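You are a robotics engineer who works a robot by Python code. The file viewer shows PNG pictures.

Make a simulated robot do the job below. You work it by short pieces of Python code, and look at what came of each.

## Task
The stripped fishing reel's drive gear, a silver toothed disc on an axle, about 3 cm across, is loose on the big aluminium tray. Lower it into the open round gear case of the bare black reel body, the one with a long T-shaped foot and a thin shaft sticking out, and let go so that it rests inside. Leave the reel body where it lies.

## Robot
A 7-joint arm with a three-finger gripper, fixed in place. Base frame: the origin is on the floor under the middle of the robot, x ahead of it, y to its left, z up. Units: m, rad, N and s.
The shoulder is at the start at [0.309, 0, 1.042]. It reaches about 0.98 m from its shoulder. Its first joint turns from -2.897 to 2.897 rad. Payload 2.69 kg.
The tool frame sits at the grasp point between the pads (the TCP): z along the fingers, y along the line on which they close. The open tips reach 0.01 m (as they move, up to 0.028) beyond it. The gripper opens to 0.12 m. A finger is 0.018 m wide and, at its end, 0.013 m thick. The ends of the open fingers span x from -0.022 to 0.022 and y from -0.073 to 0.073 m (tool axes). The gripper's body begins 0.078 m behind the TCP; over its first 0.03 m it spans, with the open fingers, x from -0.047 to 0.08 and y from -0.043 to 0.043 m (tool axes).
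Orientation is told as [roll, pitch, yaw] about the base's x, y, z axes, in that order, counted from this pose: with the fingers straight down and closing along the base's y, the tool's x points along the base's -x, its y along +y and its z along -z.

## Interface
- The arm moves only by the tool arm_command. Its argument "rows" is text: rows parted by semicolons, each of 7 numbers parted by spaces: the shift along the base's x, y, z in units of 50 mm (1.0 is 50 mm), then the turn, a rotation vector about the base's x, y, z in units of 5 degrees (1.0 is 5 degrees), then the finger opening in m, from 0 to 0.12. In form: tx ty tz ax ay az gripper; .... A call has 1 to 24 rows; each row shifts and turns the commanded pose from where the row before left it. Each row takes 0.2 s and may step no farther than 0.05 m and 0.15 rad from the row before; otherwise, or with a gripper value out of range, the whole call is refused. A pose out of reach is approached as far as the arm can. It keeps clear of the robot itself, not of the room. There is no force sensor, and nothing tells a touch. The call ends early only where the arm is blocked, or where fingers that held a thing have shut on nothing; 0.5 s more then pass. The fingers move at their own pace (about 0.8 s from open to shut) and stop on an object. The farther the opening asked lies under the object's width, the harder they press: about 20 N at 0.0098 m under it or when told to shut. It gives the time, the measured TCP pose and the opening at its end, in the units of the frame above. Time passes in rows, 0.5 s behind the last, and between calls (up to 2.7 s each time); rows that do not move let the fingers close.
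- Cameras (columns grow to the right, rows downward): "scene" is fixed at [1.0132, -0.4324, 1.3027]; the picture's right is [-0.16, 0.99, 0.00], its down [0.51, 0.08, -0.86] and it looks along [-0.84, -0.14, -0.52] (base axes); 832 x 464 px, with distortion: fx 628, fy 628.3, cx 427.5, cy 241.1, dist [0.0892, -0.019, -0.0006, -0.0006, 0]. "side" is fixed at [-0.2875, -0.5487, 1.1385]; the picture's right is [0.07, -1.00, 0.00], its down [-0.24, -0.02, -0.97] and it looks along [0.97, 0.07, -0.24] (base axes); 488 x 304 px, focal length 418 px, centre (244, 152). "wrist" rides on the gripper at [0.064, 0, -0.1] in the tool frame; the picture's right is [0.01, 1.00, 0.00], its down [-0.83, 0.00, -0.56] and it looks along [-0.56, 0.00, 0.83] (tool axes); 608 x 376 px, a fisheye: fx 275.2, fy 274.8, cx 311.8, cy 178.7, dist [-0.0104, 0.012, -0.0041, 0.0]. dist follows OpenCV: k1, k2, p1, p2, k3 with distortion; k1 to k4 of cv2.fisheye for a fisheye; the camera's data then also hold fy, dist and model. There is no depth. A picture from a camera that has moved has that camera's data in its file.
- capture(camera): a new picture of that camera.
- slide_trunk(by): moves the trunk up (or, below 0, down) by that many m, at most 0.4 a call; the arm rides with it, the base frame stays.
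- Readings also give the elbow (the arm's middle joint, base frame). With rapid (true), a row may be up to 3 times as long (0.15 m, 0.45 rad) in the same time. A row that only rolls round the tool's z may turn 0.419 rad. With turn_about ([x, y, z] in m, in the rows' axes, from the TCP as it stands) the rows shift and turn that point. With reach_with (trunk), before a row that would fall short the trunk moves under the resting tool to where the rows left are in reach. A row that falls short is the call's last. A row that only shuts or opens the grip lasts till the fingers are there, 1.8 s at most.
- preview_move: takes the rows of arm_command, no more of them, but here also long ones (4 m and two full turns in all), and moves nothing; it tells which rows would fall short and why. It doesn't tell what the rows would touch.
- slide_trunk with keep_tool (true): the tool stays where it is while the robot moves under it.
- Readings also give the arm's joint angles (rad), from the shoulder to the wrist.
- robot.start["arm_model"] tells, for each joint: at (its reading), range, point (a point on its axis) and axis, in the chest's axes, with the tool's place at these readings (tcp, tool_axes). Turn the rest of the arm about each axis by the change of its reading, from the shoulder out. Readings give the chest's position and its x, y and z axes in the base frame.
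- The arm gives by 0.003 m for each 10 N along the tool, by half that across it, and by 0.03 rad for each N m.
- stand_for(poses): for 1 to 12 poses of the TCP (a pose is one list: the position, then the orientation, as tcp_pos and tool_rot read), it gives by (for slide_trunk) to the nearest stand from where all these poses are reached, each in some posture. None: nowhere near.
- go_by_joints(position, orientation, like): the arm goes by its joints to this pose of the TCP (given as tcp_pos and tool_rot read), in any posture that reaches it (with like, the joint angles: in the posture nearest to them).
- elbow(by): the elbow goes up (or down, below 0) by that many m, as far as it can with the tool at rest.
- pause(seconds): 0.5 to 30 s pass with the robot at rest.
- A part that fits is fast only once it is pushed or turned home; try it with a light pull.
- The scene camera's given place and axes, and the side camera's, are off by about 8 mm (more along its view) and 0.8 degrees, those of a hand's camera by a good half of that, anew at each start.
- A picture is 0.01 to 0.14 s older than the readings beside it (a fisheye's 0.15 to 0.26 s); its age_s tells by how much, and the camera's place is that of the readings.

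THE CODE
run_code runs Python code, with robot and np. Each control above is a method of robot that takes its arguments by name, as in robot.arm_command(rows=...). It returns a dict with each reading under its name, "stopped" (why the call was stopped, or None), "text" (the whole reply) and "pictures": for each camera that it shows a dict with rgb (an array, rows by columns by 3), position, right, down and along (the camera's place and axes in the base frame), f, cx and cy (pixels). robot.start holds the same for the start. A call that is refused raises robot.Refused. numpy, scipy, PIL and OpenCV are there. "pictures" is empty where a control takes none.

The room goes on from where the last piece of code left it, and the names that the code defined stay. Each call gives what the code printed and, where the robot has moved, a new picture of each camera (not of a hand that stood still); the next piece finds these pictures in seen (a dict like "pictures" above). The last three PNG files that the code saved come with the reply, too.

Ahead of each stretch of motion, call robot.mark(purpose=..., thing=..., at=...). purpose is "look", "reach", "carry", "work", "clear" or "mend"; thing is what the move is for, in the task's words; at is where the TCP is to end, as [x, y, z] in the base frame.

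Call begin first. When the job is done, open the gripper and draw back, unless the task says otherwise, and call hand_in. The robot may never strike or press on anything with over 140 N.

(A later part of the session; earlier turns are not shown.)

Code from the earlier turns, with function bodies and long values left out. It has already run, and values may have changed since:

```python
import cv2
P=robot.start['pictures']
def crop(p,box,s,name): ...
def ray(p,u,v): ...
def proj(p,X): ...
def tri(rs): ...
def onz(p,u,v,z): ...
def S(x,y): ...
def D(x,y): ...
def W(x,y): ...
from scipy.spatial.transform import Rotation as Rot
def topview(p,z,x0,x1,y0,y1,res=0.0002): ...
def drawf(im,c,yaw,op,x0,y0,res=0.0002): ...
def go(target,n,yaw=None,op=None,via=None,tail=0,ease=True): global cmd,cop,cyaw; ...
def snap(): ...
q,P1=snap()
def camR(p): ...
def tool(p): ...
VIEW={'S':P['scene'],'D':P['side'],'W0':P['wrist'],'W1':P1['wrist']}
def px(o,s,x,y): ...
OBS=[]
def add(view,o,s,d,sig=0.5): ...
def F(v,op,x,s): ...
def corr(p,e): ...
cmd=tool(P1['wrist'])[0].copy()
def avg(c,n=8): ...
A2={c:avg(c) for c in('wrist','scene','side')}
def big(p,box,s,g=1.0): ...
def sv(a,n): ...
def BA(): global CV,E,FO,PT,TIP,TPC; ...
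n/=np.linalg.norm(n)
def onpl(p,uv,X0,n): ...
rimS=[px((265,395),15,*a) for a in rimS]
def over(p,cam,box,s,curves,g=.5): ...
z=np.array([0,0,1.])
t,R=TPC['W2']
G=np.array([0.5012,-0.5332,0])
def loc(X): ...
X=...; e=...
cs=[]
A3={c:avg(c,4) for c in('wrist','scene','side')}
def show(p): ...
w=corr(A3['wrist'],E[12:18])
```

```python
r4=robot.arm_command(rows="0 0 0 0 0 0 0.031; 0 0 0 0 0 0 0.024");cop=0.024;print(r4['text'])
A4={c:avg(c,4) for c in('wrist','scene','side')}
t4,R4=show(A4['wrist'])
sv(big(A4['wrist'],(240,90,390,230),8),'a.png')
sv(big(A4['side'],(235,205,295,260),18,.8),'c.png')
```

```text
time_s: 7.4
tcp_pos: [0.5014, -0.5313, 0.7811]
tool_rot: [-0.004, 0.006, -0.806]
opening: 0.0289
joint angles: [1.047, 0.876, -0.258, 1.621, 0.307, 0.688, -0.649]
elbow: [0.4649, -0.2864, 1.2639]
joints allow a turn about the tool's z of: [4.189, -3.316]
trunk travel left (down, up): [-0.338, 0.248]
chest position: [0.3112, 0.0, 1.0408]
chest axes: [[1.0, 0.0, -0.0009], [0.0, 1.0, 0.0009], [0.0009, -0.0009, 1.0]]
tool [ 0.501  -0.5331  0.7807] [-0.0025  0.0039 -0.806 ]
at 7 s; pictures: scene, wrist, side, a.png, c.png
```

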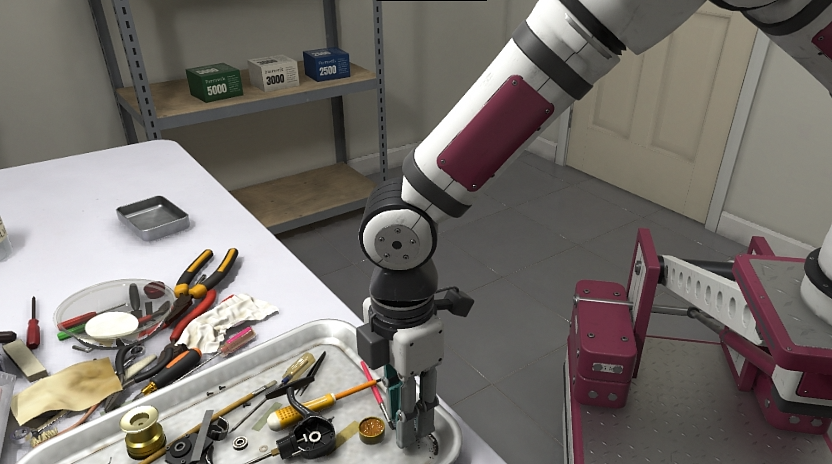

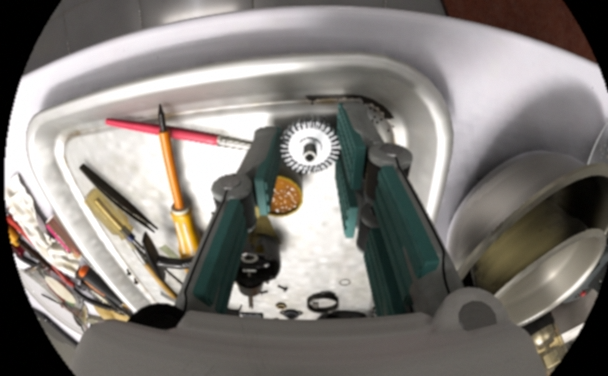

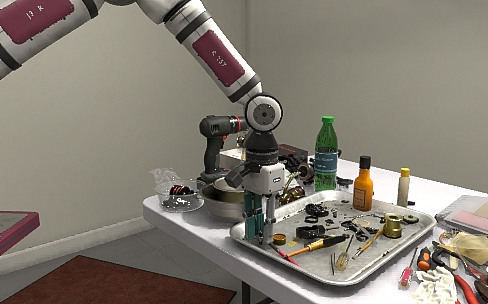

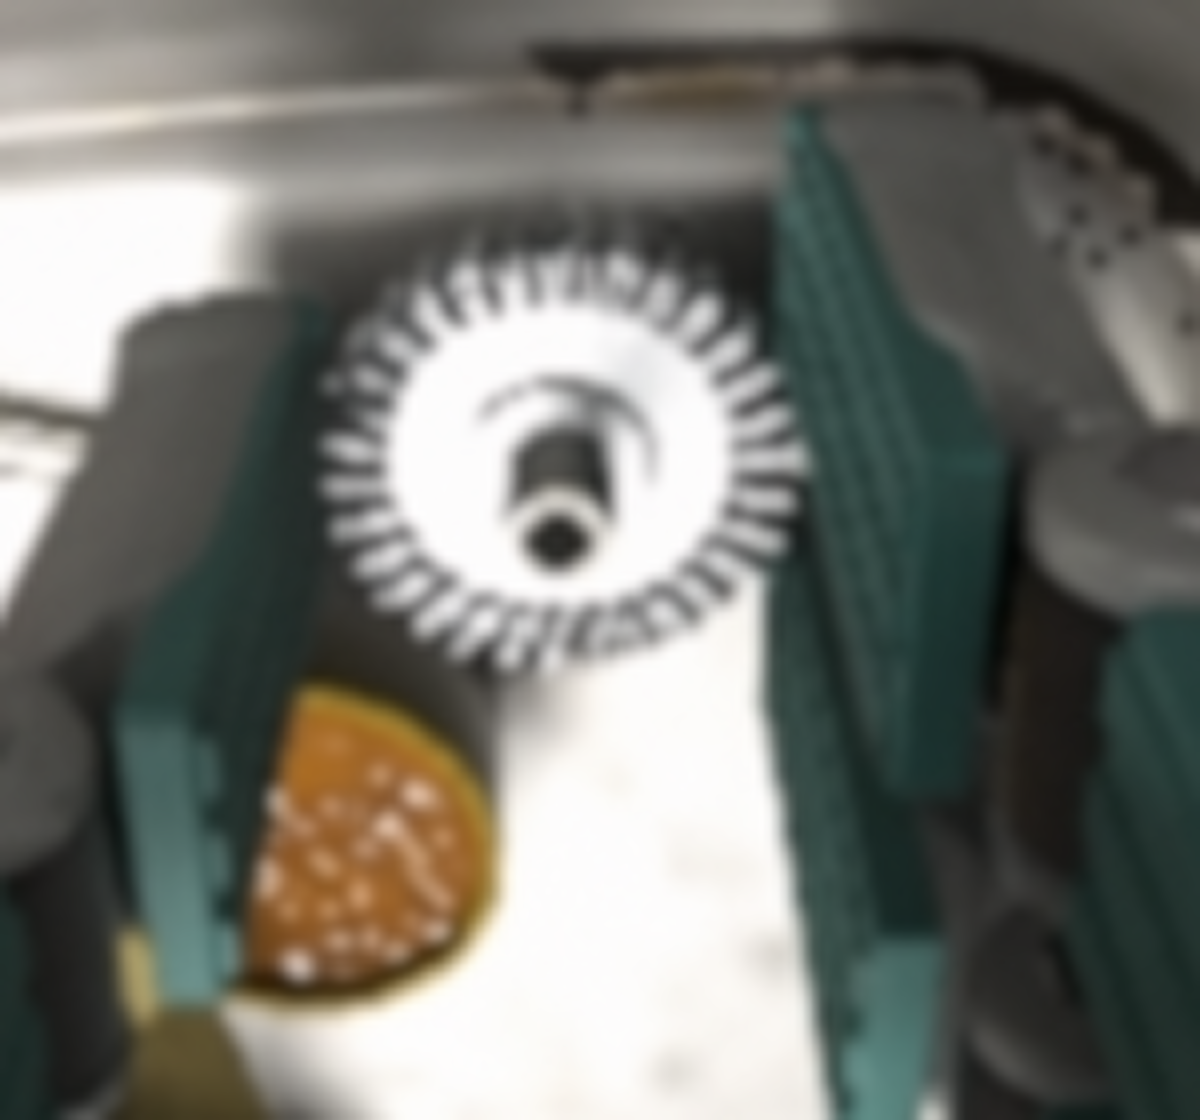

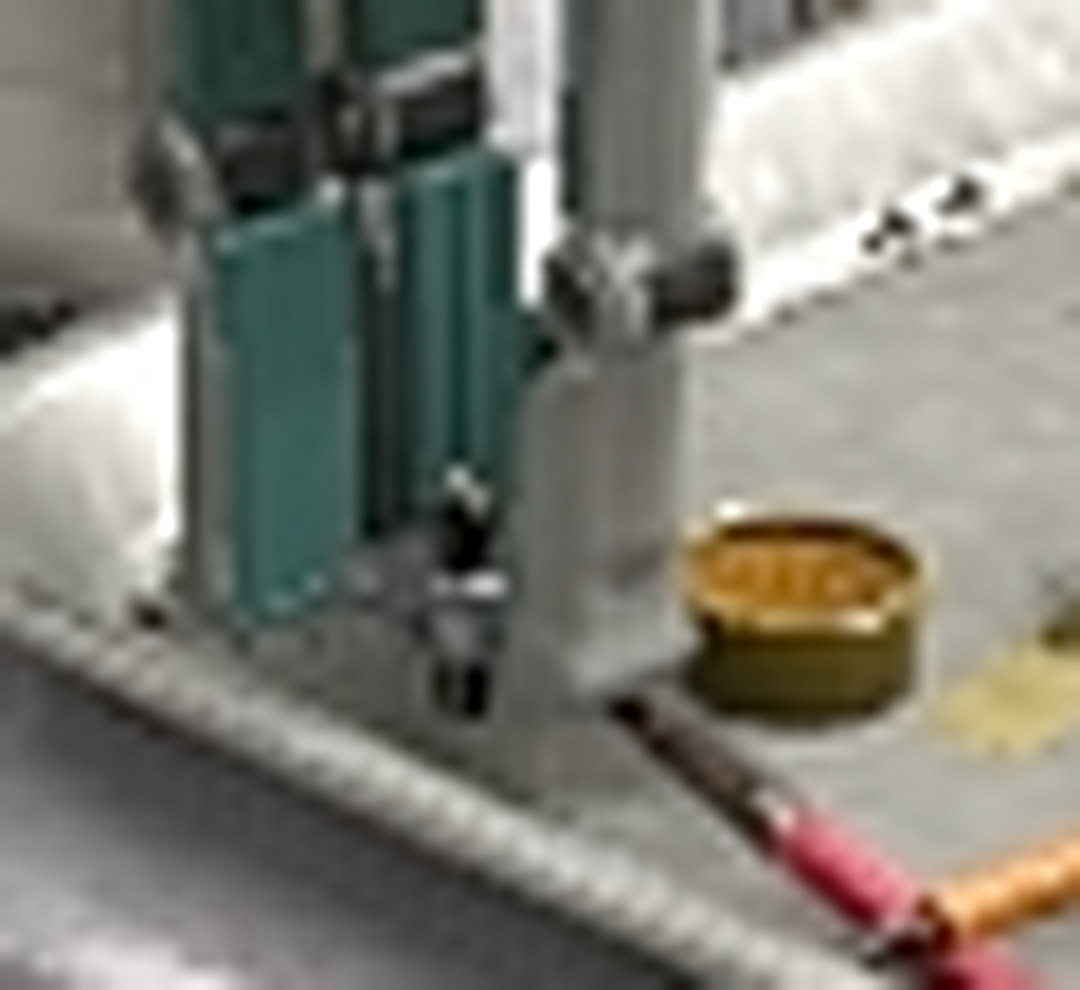

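```python
from math import comb
def go(target,n,rv=(0,0,0),op=None,via=None,tail=0):
    global cmd,cop
    target=np.array(target,float); op=cop if op is None else op
    t=np.linspace(0,1,n+1); s=0.6*(1-np.cos(np.pi*t))/2+0.4*t
    C=[cmd]+([] if via is None else [np.array(v,float) for v in via])+[target]
    m=len(C)-1; tt=np.linspace(0,1,400)
    B=sum(comb(m,i)*((1-tt)**(m-i)*tt**i)[:,None]*C[i] for i in range(m+1))
    L=np.r_[0,np.cumsum(np.linalg.norm(np.diff(B,axis=0),axis=1))]+tt*1e-9
    Q=np.stack([np.interp(s*L[-1],L,B[:,k]) for k in range(3)],1)
    rows=[]
    for i in range(n):
        d=(Q[i+1]-Q[i])/.05; a=np.degrees(rv)*(s[i+1]-s[i])/5
        rows.append(' '.join(f"{v:.5f}" for v in[*d,*a])+f" {cop+(op-cop)*s[i+1]:.4f}")
    rows+= [f"0 0 0 0 0 0 {op:.4f}"]*tail
    r=robot.arm_command(rows='; '.join(rows))
    cmd=target;cop=op
    print(r['text']); return r
ax=np.cross([0,0,1.],n);rv=ax/np.linalg.norm(ax)*np.arccos(n[2]);ncmd=n.copy()
robot.mark(purpose="carry",thing="drive gear",at=list(map(float,PT['hole']+n*0.038)))
T=PT['hole']+n*0.082
r5=go(T,9,rv=rv,via=[cmd+[0,0,.05],cmd+[0,0,.075],T+n*0.025])
A5={c:avg(c,6) for c in('wrist','scene','side')}
t5,R5=show(A5['wrist']);print(cmd)
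w=corr(A5['wrist'],E[12:18])
for k in PT:print(k,(proj(w,PT[k])[0]+.5))
sv(big(A5['wrist'],(240,50,390,190),8,.6),'a.png')
sv(big(A5['scene'],(265,360,375,464),10,.6),'b.png')
sv(big(A5['side'],(275,190,345,250),16,.7),'c.png')
```

```text
time_s: 9.6
tcp_pos: [0.5496, -0.628, 0.835]
tool_rot: [-0.161, 0.125, -0.817]
opening: 0.0289
joint angles: [0.962, 1.091, -0.391, 1.011, 0.168, 1.141, -0.429]
elbow: [0.5043, -0.3116, 1.1922]
joints allow a turn about the tool's z of: [3.84, -2.967]
trunk travel left (down, up): [-0.338, 0.248]
chest position: [0.3113, -0.0001, 1.0407]
chest axes: [[1.0, 0.0001, -0.001], [-0.0001, 1.0, 0.0011], [0.001, -0.0011, 1.0]]
tool [ 0.5497 -0.6272  0.8337] [-0.1599  0.1237 -0.8169]
[ 0.5496 -0.6287  0.8339]
T [304.9684 125.8676]
brass [296.0652 168.0338]
collar [247.5488  47.9517]
disc [379.8572 -22.4415]
footA [204.278  142.3515]
footB [204.7707  67.9675]
hole [307.8343 109.495 ]
nut [327.4439 210.5232]
orange [255.0646 -28.7291]
pinkend [200.5767 -26.6522]
pinkf [299.5777 -16.8885]
scr [337.5603 176.9344]
sdtip [257.0319 -48.6781]
shaft [292.1725 210.2022]
sp1 [411.3136 -14.531 ]
sp2 [415.1005 -11.9944]
tin [348.0454  25.5085]
top [381.3314 -27.3364]
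wash [403.593  172.7568]
at 10 s; pictures: scene, wrist, side, a.png, b.png, c.png
```

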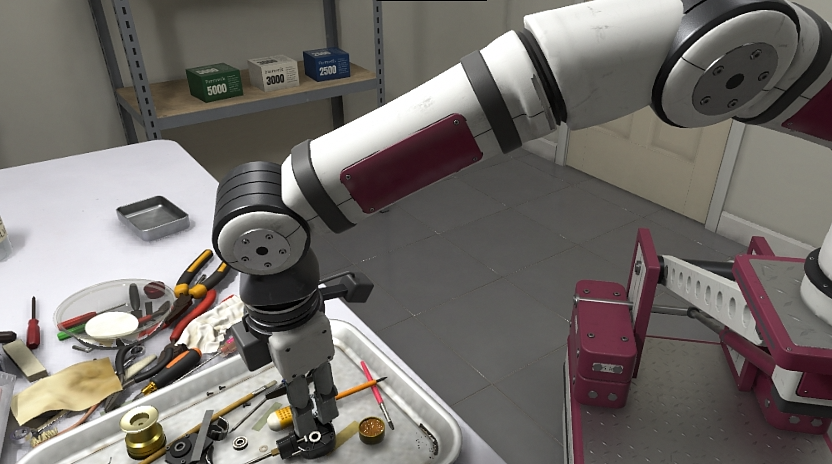

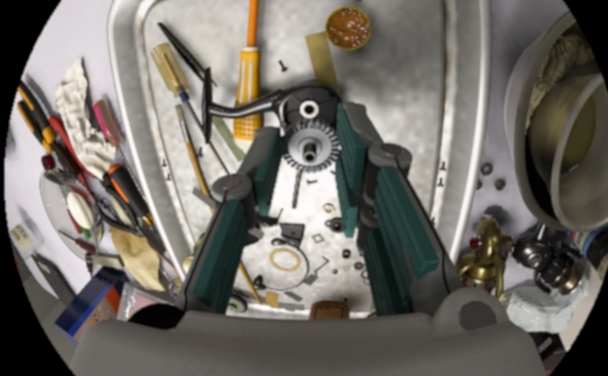

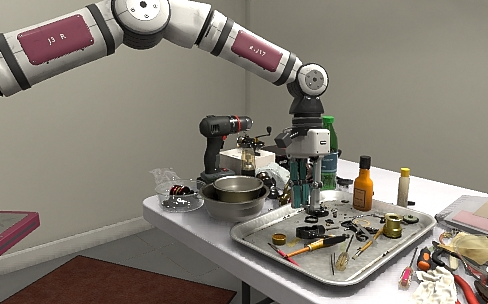

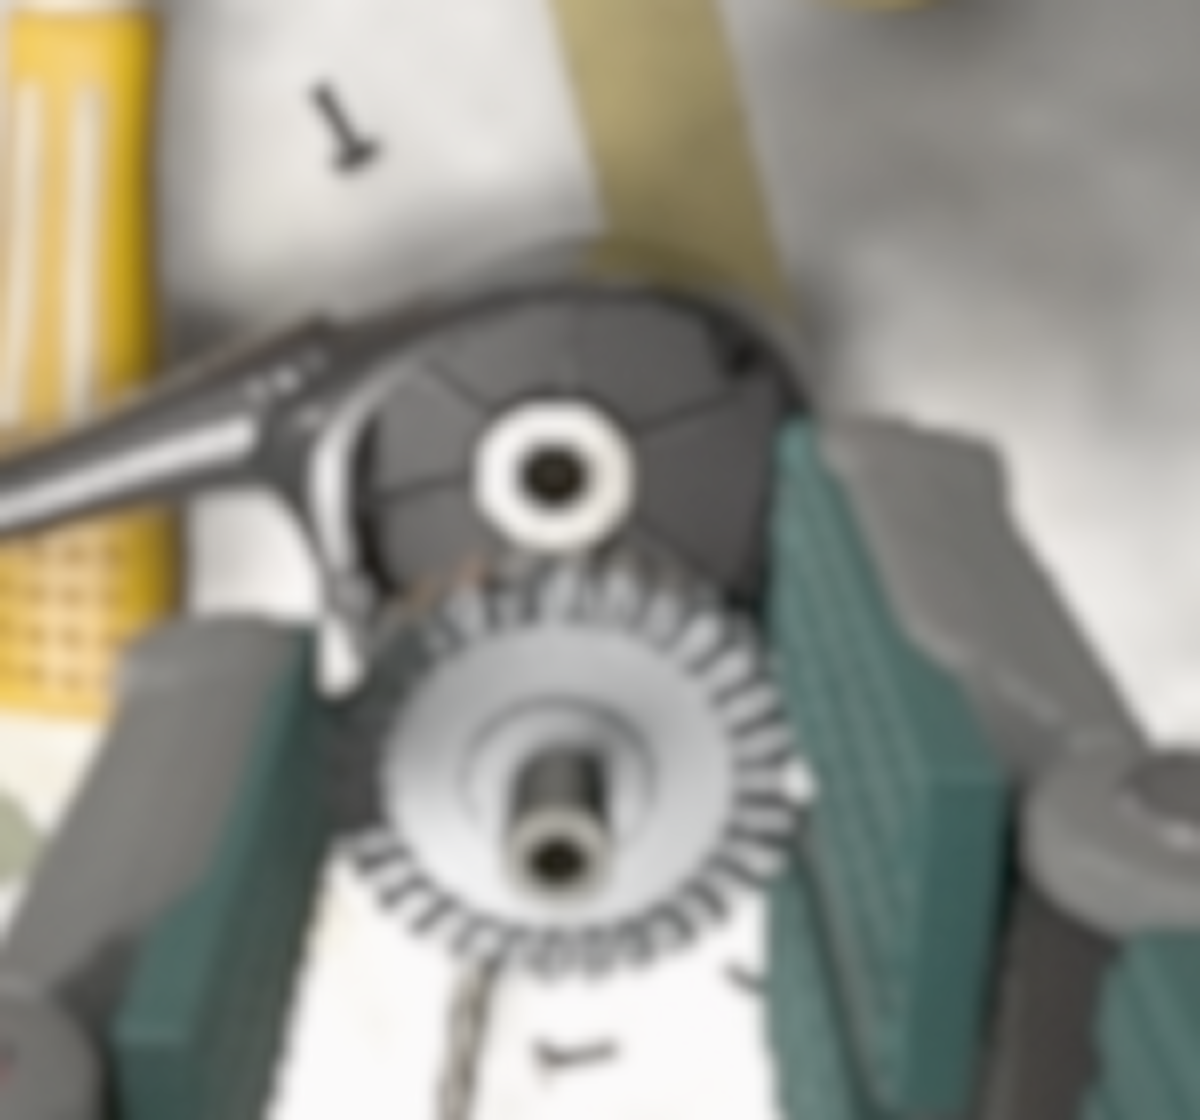

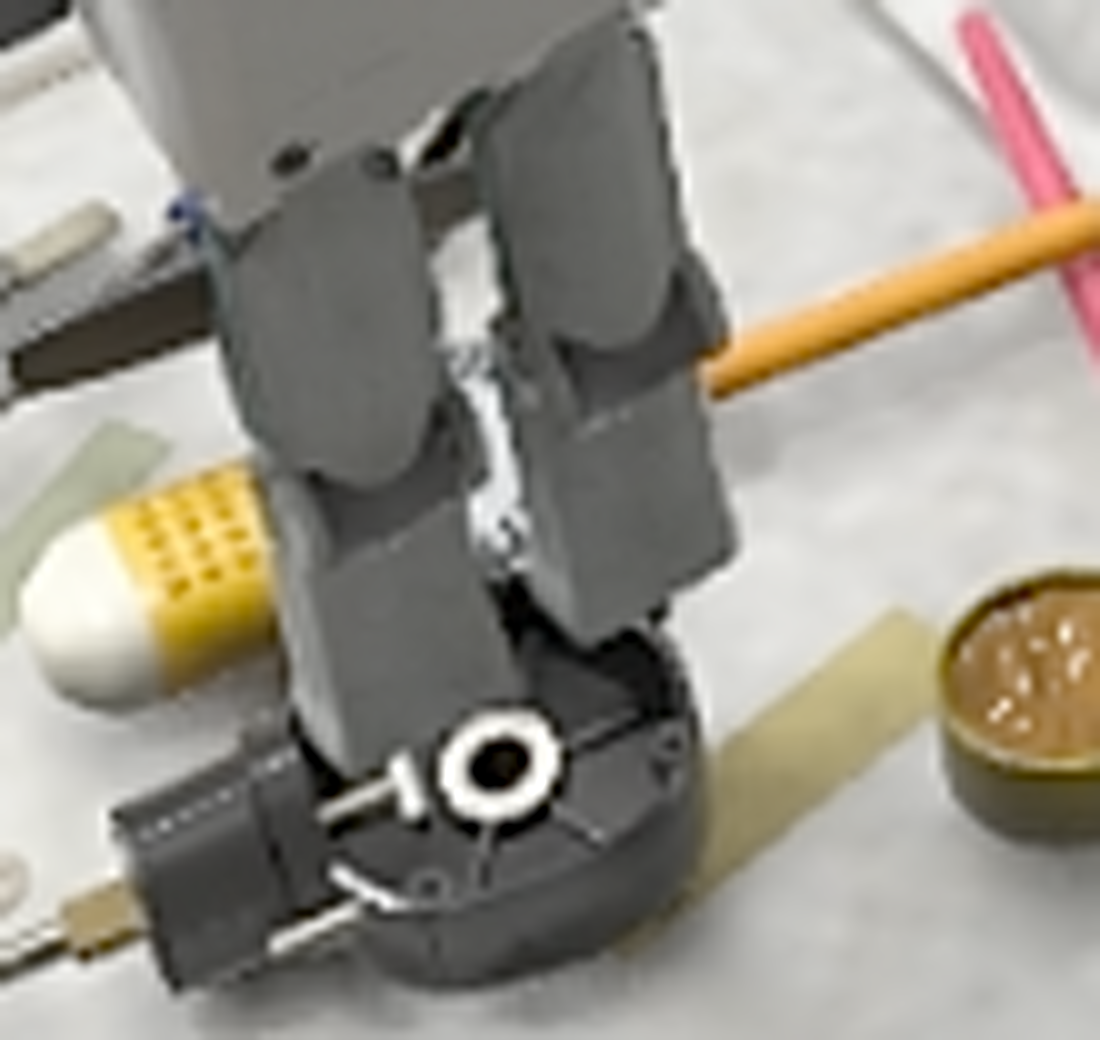

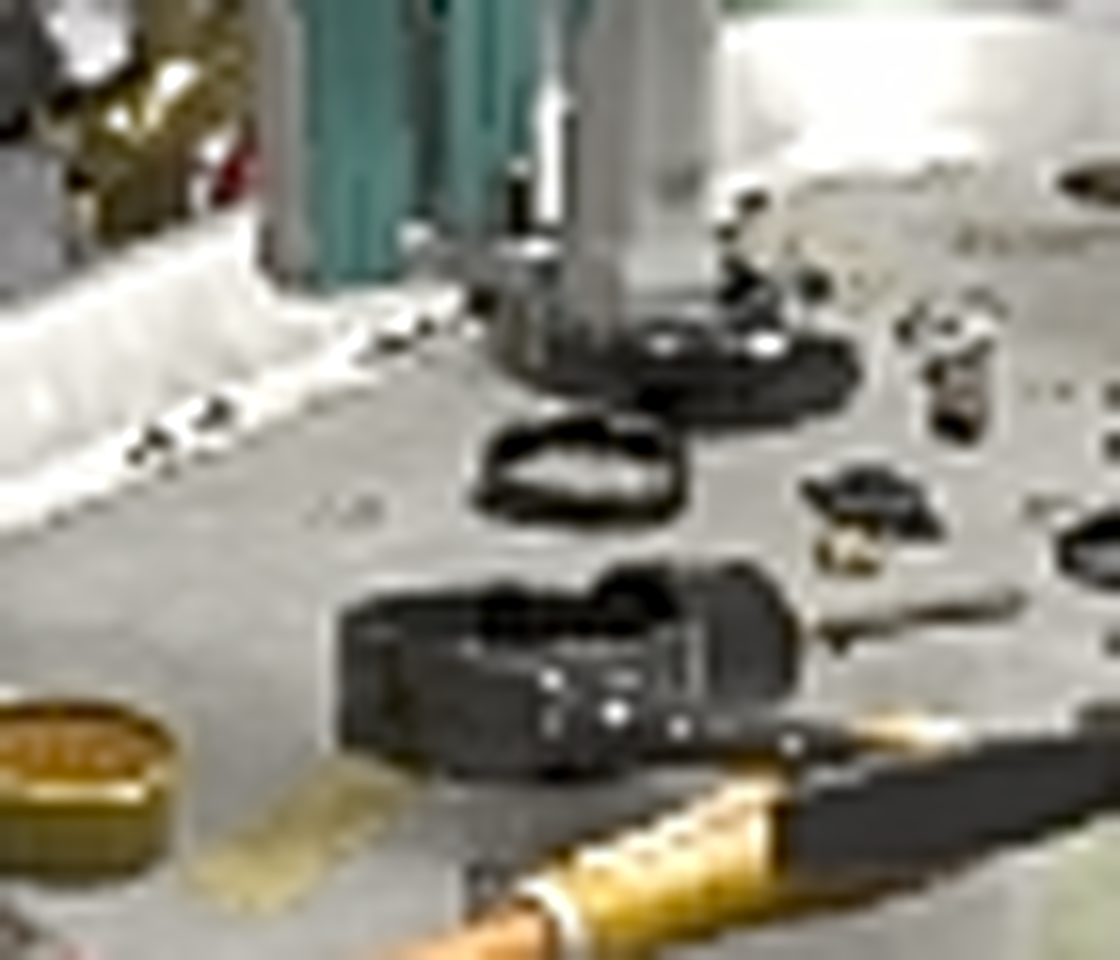

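```python
sv(big(A5['wrist'],(180,0,390,230),5,.8),'a.png')
sv(big(A3['wrist'],(200,170,370,320),7,.6),'b.png')
sv(big(A5['wrist'],(275,85,345,180),12,1),'c.png')
```

```text
at 10 s; pictures: a.png, b.png, c.png
```

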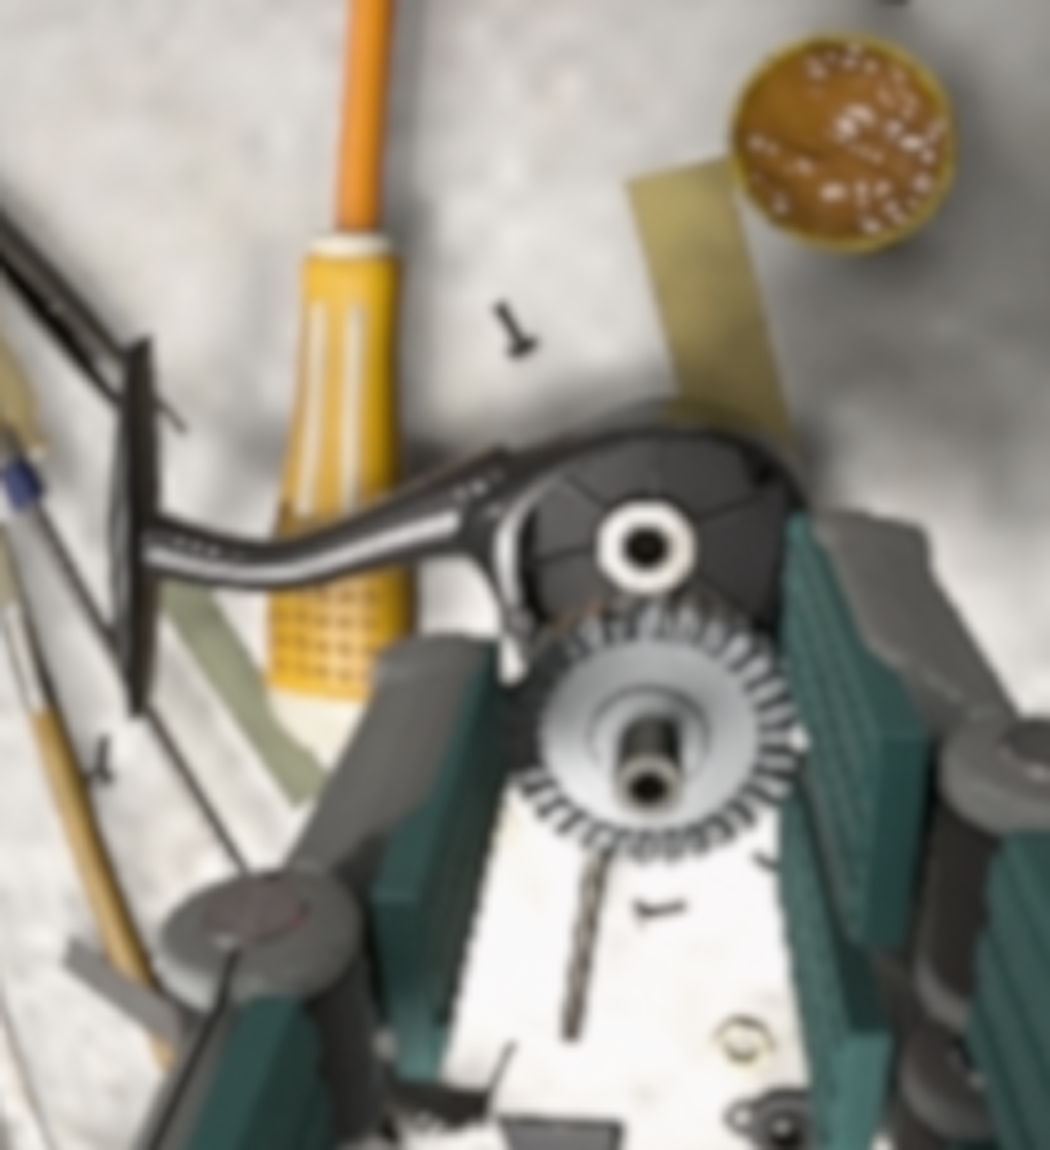

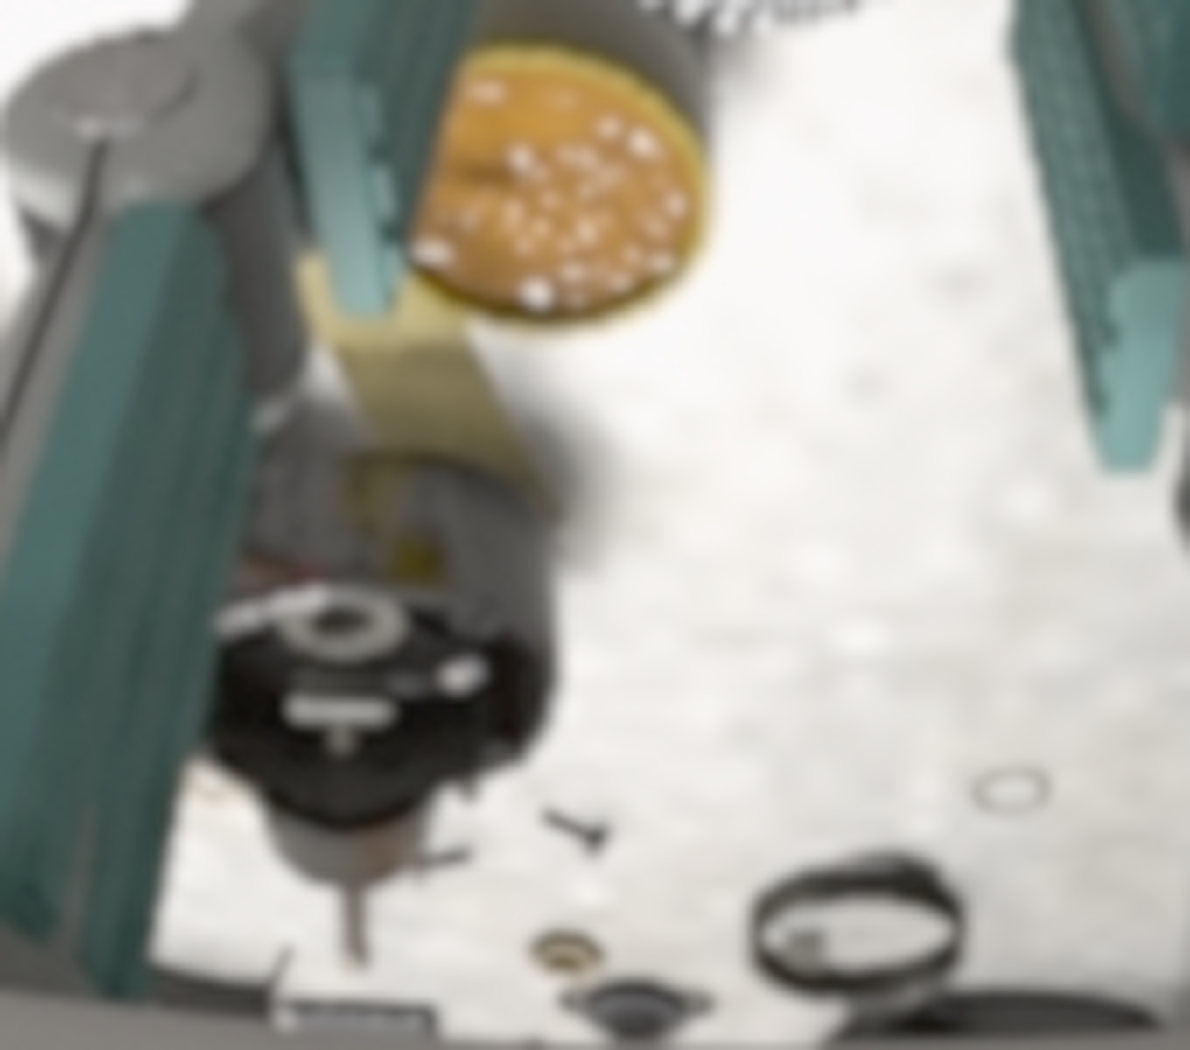

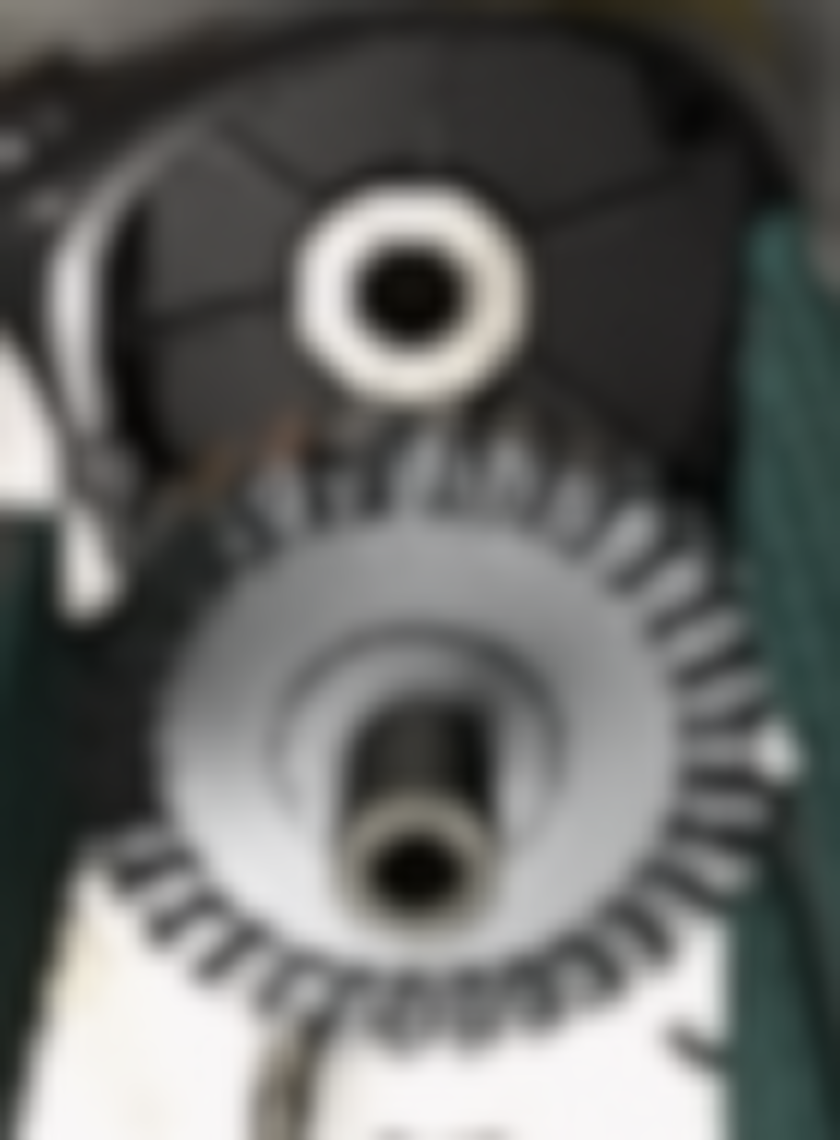

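```python
VIEW['W3']=A3['wrist'];VIEW['W5']=A5['wrist']
add('W3',(240,90),8,{'disc':(559,462,.4),'top':(560,546,.3)})
add('W3',(200,170),7,{'hole':(343,621),'T':(340,711),'shaft':(357,968,.6),'wash':(1011,789,.4),'nut':(566,953),'scr':(598,838,.7),'scr2':(468,856)})
add('W2',(215,200),13,{'scr2':(716,937)})
add('W1',(190,50),6,{'scr2':(480,1028)})
add('W5',(275,85),12,{'hole':(411,293,.25)})
add('W5',(180,0),5,{'tin':(843,142),'collar':(350,243,1.2),'footA':(137,716,.8),'footB':(142,341,.8),'shaft':(570,1040),'nut':(745,1040),'scr2':(686,905),'scr3':(500,302),'tape':(626,183),'tape2':(298,808)})
add('S',(265,395),15,{'scr3':(1035,326),'tape2':(-10,450,30)})
add('S',(265,360),10,{'tape':(902,604)})
add('S',(255,390),12,{'tape2':(42,495)})
BA()
sh=PT['shaft']-PT['brass'];ft=PT['footA']-PT['footB'];print('shaft',sh/np.linalg.norm(sh),'foot',ft/np.linalg.norm(ft))
Q=np.array([PT[k] for k in('shaft','brass','footA','footB')]);nn=np.linalg.svd(Q-Q.mean(0))[2][2];nn*=np.sign(nn[2]);print(nn,(Q-Q.mean(0))@nn,(PT['hole']-Q.mean(0))@nn,(PT['T']-Q.mean(0))@nn)
t,R=TPC['W3'];dz=(R.T@(PT['disc']-t));tz=(R.T@(PT['top']-t));print('before grip',dz,tz)
t,R=TPC['W5'];w=CV['W5']
gd=R.T@(onpl(w,px((275,85),12,419,742),t+R[:,2]*dz[2],R[:,2])-t)
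gt=R.T@(onpl(w,px((275,85),12,413,868),t+R[:,2]*tz[2],R[:,2])-t)
print('in hand',gd,gt,'hole in tool',R.T@(PT['hole']-t),'tool axis',-R[:,2])
```

```text
E [[ 0.0053 -0.0014  0.005   0.011  -0.0001 -0.0017]
 [ 0.0044  0.0018  0.0073 -0.0075  0.0026  0.0028]
 [ 0.001  -0.0001  0.0015 -0.0064  0.0017  0.0003]] FO [ 0.0001 -0.0001  0.    ] tip {0.044: np.float64(0.027128910397288583), 0.05: np.float64(0.027523273188284788), 0.12: np.float64(0.009950634049225734)}
[[-0.      0.      0.     -0.0005 -0.0001 -0.0001]
 [ 0.0002 -0.0003  0.0005  0.0014  0.0009  0.    ]
 [-0.0001  0.0001  0.0001 -0.     -0.0001 -0.0002]
 [ 0.0002 -0.0001 -0.      0.     -0.0001  0.0007]
 [-0.0004  0.0002 -0.0007 -0.0004 -0.0007 -0.0001]]
W0 [ 0.2207 -0.3744  1.0732] [ 0.     -0.0006  0.0005]
W1 [ 0.511  -0.5345  0.8693] [ 0.0022  0.0017 -0.8057]
W2 [ 0.5006 -0.533   0.8027] [-0.0014 -0.0047 -0.8051]
W3 [ 0.5009 -0.5331  0.7797] [-0.0017  0.0009 -0.8045]
W5 [ 0.5494 -0.6274  0.8345] [-0.1606  0.1233 -0.8172]
T [ 0.5399 -0.6398  0.7559] [0.0007 0.0008 0.0011]
brass [ 0.5594 -0.6715  0.7495] [0.0014 0.0012 0.0016]
collar [ 0.4717 -0.6291  0.7511] [0.0009 0.001  0.0016]
disc [ 0.5013 -0.5333  0.7562] [0.0006 0.0006 0.001 ]
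footA [ 0.495  -0.7017  0.7646] [0.001  0.0013 0.0016]
footB [ 0.4624 -0.6541  0.7692] [0.0011 0.0011 0.0017]
hole [ 0.5332 -0.6307  0.7521] [0.0006 0.0007 0.001 ]
nut [ 0.6043 -0.6814  0.7426] [0.001  0.0012 0.0014]
orange [ 0.4362 -0.5848  0.751 ] [0.0009 0.0009 0.0015]
pinkend [ 0.3995 -0.6107  0.7493] [0.0018 0.0015 0.0022]
pinkf [ 0.4647 -0.5715  0.7447] [0.0007 0.0009 0.0015]
scr [ 0.5869 -0.6538  0.743 ] [0.002  0.0026 0.0026]
scr2 [ 0.5792 -0.6705  0.7427] [0.0009 0.0011 0.0014]
scr3 [ 0.4927 -0.6223  0.7424] [0.0008 0.0008 0.0017]
sdtip [ 0.4256 -0.5729  0.7502] [0.0013 0.0012 0.0025]
shaft [ 0.5837 -0.7029  0.746 ] [0.0009 0.0012 0.0015]
sp1 [ 0.5172 -0.5164  0.7397] [0.0006 0.0006 0.0011]
sp2 [ 0.5202 -0.5155  0.7393] [0.0007 0.0006 0.0011]
tape [ 0.4936 -0.597   0.7415] [0.0008 0.0007 0.0016]
tape2 [ 0.5231 -0.7092  0.7388] [0.001  0.002  0.0024]
tin [ 0.5113 -0.5715  0.753 ] [0.0006 0.0007 0.0011]
top [ 0.5013 -0.533   0.7671] [0.0006 0.0006 0.001 ]
wash [ 0.6199 -0.613   0.7399] [0.0013 0.0011 0.0015]
  res top W1 [-0.3736  1.4864]
  res pinkend W1 [1.5382 0.684 ]
  res pinkend D [2.7184 0.9839]
  res ('F', 'W1', 0.05, 0.022, 1) W1 [-0.0016 -1.0254]
  res ('F', 'W1', 0.05, -0.022, 1) W1 [-0.9717  1.1323]
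  res ('F', 'W1', 0.05, -0.009, -1) W1 [0.7643 1.0634]
  res ('F', 'W2', 0.044, -0.022, 1) W2 [-0.6945  1.1711]
  res tape2 S [-10.7134   5.3492]
  res tape2 S [-4.8801 -0.9008]
rms 0.8419203182090613
shaft [ 0.6097 -0.788  -0.0859] foot [ 0.5631 -0.8227 -0.078 ]
[0.2065 0.0501 0.9772] [ 0.     -0.0001 -0.      0.    ] -0.0008117257799742675 0.0037736208306812327
before grip [-0.0005  0.0003  0.0235] [-0.0002  0.0004  0.0126]
in hand [0.0001 0.0003 0.0235] [0.0002 0.0001 0.0126] hole in tool [-0.0015 -0.0006  0.084 ] tool axis [0.1997 0.0209 0.9796]
at 10 s; pictures: none, as the robot has not moved
```

```python
OBS=[o for o in OBS if o[0] not in('tape2','pinkend') and not(o[0]=='top' and o[1]=='W1')]
add('W3',(240,90),8,{F('W3',.0372,.022,1):(868,108),F('W3',.0372,.004,1):(856,368),F('W3',.0372,-.004,1):(848,484),F('W3',.0372,-.022,1):(833,705),F('W3',.0372,.009,-1):(250,300),F('W3',.0372,-.009,-1):(262,538)},.8)
BA()
Q=np.array([PT[k] for k in('shaft','brass','footA','footB')]);nn=np.linalg.svd(Q-Q.mean(0))[2][2];nn*=np.sign(nn[2]);print(nn,(Q-Q.mean(0))@nn,(PT['hole']-Q.mean(0))@nn,(PT['T']-Q.mean(0))@nn)
t,R=TPC['W3'];dz=(R.T@(PT['disc']-t));tz=(R.T@(PT['top']-t));print('before grip',dz,tz)
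t,R=TPC['W5'];w=CV['W5']
gd=R.T@(onpl(w,px((275,85),12,419,742),t+R[:,2]*dz[2],R[:,2])-t)
gt=R.T@(onpl(w,px((275,85),12,413,868),t+R[:,2]*tz[2],R[:,2])-t)
print('in hand',gd,gt,'hole in tool',R.T@(PT['hole']-t),'tool axis',-R[:,2])
cs=[]
for h,col in[(.007,(255,0,0)),(.009,(0,255,0)),(.011,(0,160,255))]:
    X=np.array([onpl(CV['S'],uv,PT['hole']+h*nn,nn) for uv in rimS]);cs.append((X,col))
sv(over(A5['side'],CV['D'],(285,212,355,255),16,cs),'a.png')
sv(over(A3['wrist'],CV['W3'],(215,225,295,310),11,cs),'b.png')
sv(over(A5['wrist'],CV['W5'],(265,70,355,150),12,cs),'c.png')
```

```text
E [[ 0.0043 -0.0012  0.0057  0.0111  0.0011 -0.0027]
 [ 0.0037  0.0017  0.0078 -0.0076  0.0035  0.0031]
 [ 0.001  -0.      0.0014 -0.0066  0.0011  0.0005]] FO [ 0.0001 -0.0001  0.    ] tip {0.0372: np.float64(0.02755211686654263), 0.044: np.float64(0.027032435841414015), 0.05: np.float64(0.02747442777934717), 0.12: np.float64(0.009873179886103473)}
[[-0.0001  0.      0.0001 -0.0004  0.0003 -0.    ]
 [ 0.0002 -0.0004  0.0004  0.0014  0.0008  0.0002]
 [-0.0001  0.0001  0.0001  0.0002 -0.0001 -0.0002]
 [ 0.0002 -0.0001  0.      0.0003 -0.0001  0.0007]
 [-0.0004  0.0002 -0.0011 -0.0007 -0.0013 -0.0001]]
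W0 [ 0.2207 -0.3744  1.0732] [ 0.0003 -0.0005  0.0007]
W1 [ 0.5109 -0.5343  0.8693] [ 0.0022  0.0018 -0.8059]
W2 [ 0.5006 -0.533   0.8026] [-0.0013 -0.0045 -0.8051]
W3 [ 0.5009 -0.5332  0.7797] [-0.0017  0.0011 -0.8045]
W5 [ 0.5493 -0.6273  0.8349] [-0.1611  0.1229 -0.8174]
T [ 0.5397 -0.6398  0.756 ] [0.0007 0.0008 0.001 ]
brass [ 0.5594 -0.6713  0.7494] [0.0014 0.0013 0.0016]
collar [ 0.4715 -0.6291  0.7511] [0.0009 0.001  0.0016]
disc [ 0.5013 -0.5333  0.7563] [0.0006 0.0006 0.0011]
footA [ 0.4948 -0.7018  0.7648] [0.001  0.0013 0.0016]
footB [ 0.4621 -0.6542  0.7692] [0.0011 0.0011 0.0017]
hole [ 0.5331 -0.6308  0.7522] [0.0006 0.0007 0.001 ]
nut [ 0.6043 -0.6818  0.7425] [0.001  0.0011 0.0014]
orange [ 0.436  -0.5847  0.751 ] [0.0009 0.0009 0.0015]
pinkf [ 0.4646 -0.5715  0.7447] [0.0007 0.0009 0.0015]
scr [ 0.5867 -0.6538  0.7432] [0.002  0.0026 0.0026]
scr2 [ 0.5792 -0.6709  0.7425] [0.0009 0.0011 0.0014]
scr3 [ 0.4924 -0.6224  0.7421] [0.0008 0.0008 0.0017]
sdtip [ 0.4254 -0.5728  0.75  ] [0.0013 0.0012 0.0025]
shaft [ 0.5837 -0.7032  0.7461] [0.0009 0.0012 0.0014]
sp1 [ 0.5171 -0.5164  0.7398] [0.0007 0.0006 0.0012]
sp2 [ 0.5201 -0.5155  0.7394] [0.0007 0.0006 0.0011]
tape [ 0.4933 -0.597   0.7412] [0.0008 0.0008 0.0016]
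tin [ 0.5111 -0.5714  0.7531] [0.0006 0.0007 0.0011]
top [ 0.5013 -0.5332  0.767 ] [0.0006 0.0006 0.001 ]
wash [ 0.6197 -0.6131  0.74  ] [0.0013 0.0011 0.0015]
  res ('F', 'W0', 0.12, -0.009, -1) W0 [1.0387 0.1612]
  res ('F', 'W1', 0.05, 0.022, 1) W1 [ 0.0512 -1.1073]
  res ('F', 'W1', 0.05, -0.022, 1) W1 [-0.8922  1.033 ]
  res ('F', 'W2', 0.044, -0.022, 1) W2 [-0.6043  1.12  ]
  res brass D [-1.0688  0.3026]
  res ('F', 'W3', 0.0372, 0.004, 1) W3 [-1.0535  0.5508]
  res ('F', 'W3', 0.0372, -0.004, 1) W3 [-1.0397 -0.1339]
  res ('F', 'W3', 0.0372, -0.022, 1) W3 [-1.37    0.7793]
  res ('F', 'W3', 0.0372, -0.009, -1) W3 [1.614 1.115]
rms 0.5833703966616062
[0.2073 0.0536 0.9768] [ 0. -0. -0.  0.] -0.0006342393807017868 0.004017021478242398
before grip [-0.0004  0.0002  0.0234] [-0.0003  0.0003  0.0127]
in hand [0.0002 0.0002 0.0234] [0.0001 0.     0.0127] hole in tool [-0.0017 -0.0007  0.0844] tool axis [0.1998 0.0214 0.9796]
at 10 s; pictures: a.png, b.png, c.png
```

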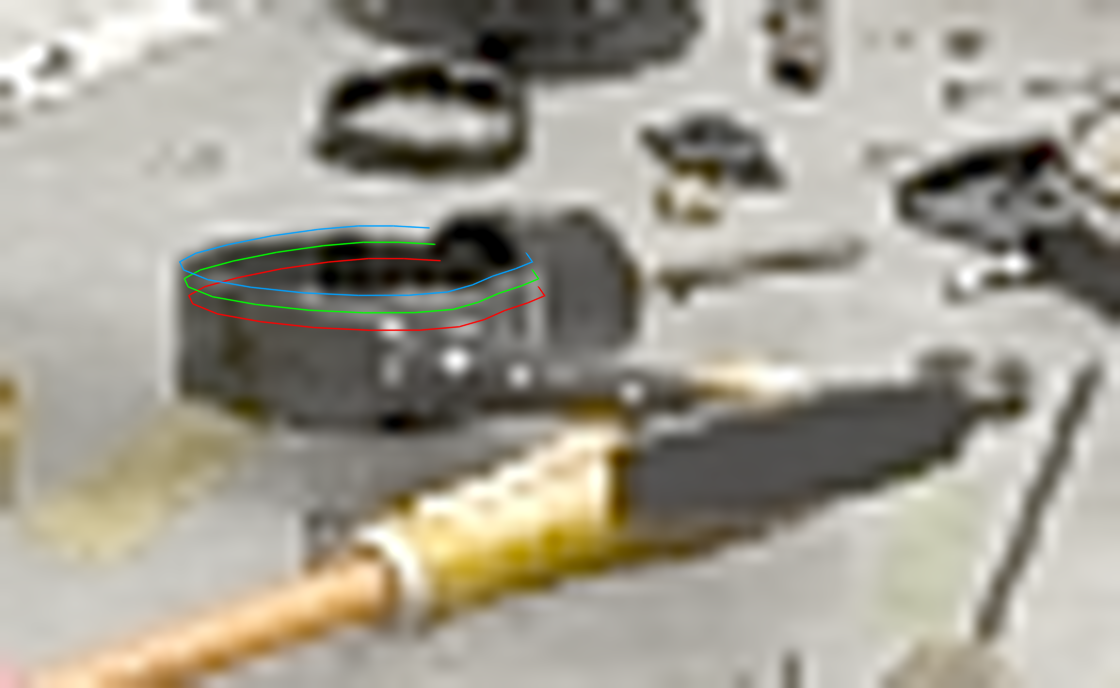

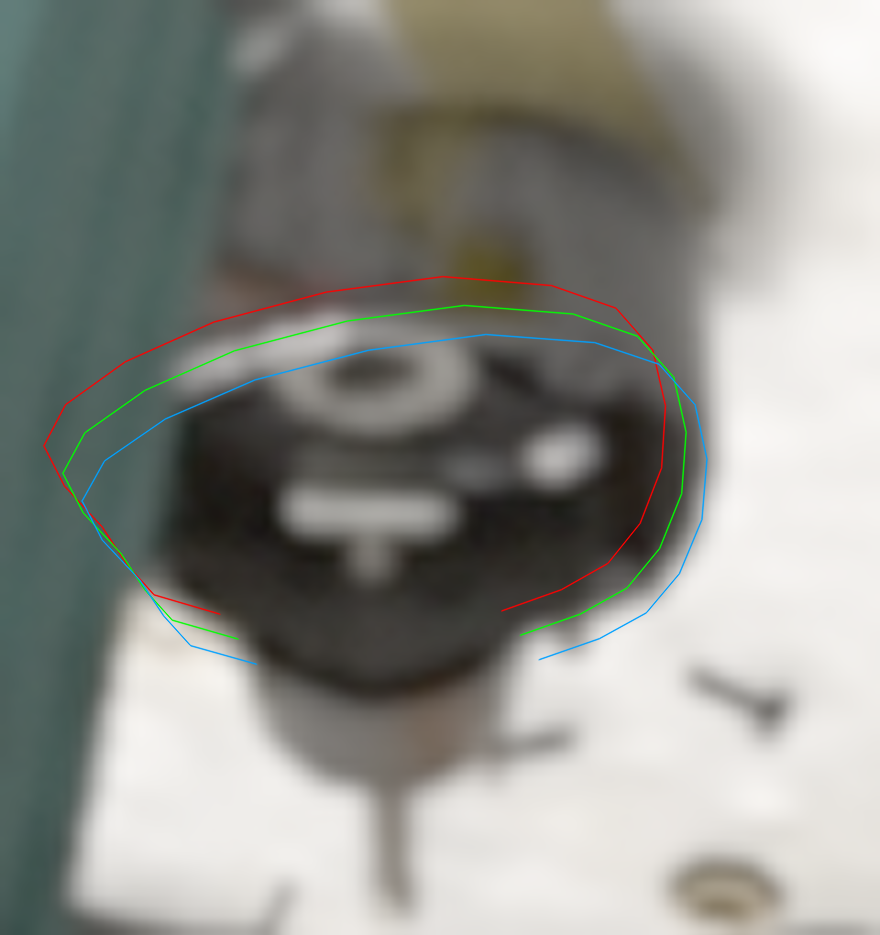

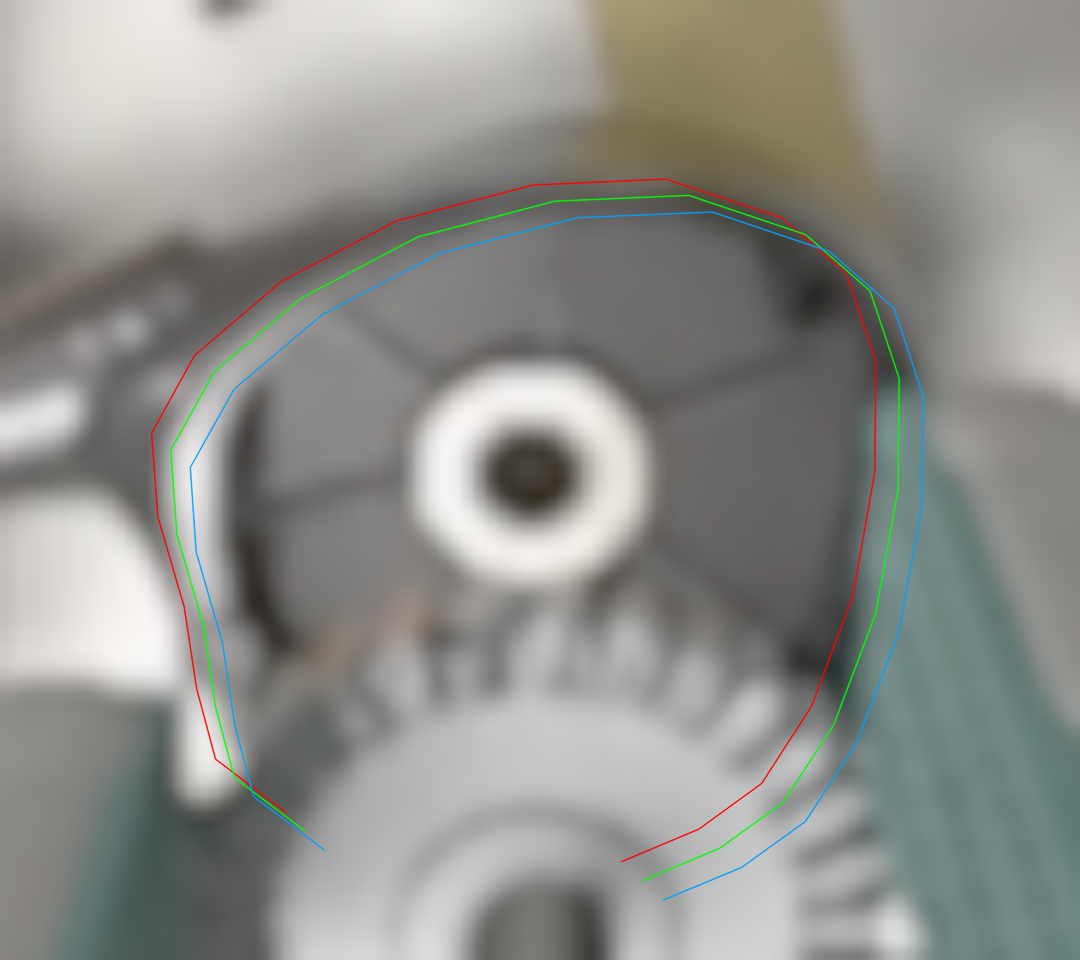

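```python
n=np.array([.206,.046,.977]);n/=np.linalg.norm(n)
ax=np.cross(ncmd,n);rv=ax/np.linalg.norm(ax)*np.arcsin(np.linalg.norm(ax));ncmd=n.copy()
Rn=Rot.from_rotvec(rv).as_matrix()@TPC['W5'][1]
tipl=np.array([0.0002,0.0004,0.0395])
T=PT['hole']+n*0.003-Rn@tipl-np.array([-0.0005,0.0009,0.0004])
r6=go(T,5,rv=rv)
A6={c:avg(c,6) for c in('wrist','scene','side')}
t6,R6=show(A6['wrist']);print(cmd, 'hole in tool',R6.T@(PT['hole']-t6))
w=corr(A6['wrist'],E[12:18])
for k in PT:print(k,(proj(w,PT[k])[0]+.5-[160,10])*5)
sv(big(A6['wrist'],(160,10,400,270),5,.7),'a.png')
sv(big(A6['scene'],(265,380,365,464),12,.55),'b.png')
sv(big(A6['side'],(280,200,350,255),16,.6),'c.png')
```

```text
time_s: 11.0
tcp_pos: [0.5433, -0.6304, 0.7934]
tool_rot: [-0.182, 0.11, -0.81]
opening: 0.0289
joint angles: [0.962, 1.134, -0.389, 1.047, 0.166, 1.044, -0.429]
elbow: [0.5078, -0.3098, 1.1734]
joints allow a turn about the tool's z of: [3.84, -2.967]
trunk travel left (down, up): [-0.338, 0.248]
chest position: [0.3113, -0.0001, 1.0408]
chest axes: [[1.0, 0.0, -0.001], [0.0, 1.0, 0.0011], [0.001, -0.0011, 1.0]]
tool [ 0.5431 -0.6303  0.7936] [-0.1811  0.1099 -0.8096]
[ 0.5421 -0.6303  0.7934] hole in tool [0.0019 0.     0.0426]
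T [728.8211 694.3905]
brass [677.7385 933.5652]
collar [380.0916 203.7596]
disc [1216.5673 -230.7308]
footA [138.617  778.8332]
footB [120.5219 333.406 ]
hole [749.1846 591.4173]
nut [ 859.4057 1152.1893]
orange [ 426.288  -271.2408]
pinkf [ 702.9388 -201.0391]
scr [923.4942 976.3822]
scr2 [ 794.61   1003.3264]
scr3 [570.6487 275.9252]
sdtip [ 439.7684 -389.0957]
shaft [ 656.2494 1146.9255]
sp1 [1402.6583 -167.193 ]
sp2 [1425.3385 -150.2369]
tape [730.0889 125.4738]
tin [1009.4623   73.7528]
top [1232.7208 -262.9092]
wash [1310.7752  960.7534]
at 11 s; pictures: scene, wrist, side, a.png, b.png, c.png
```

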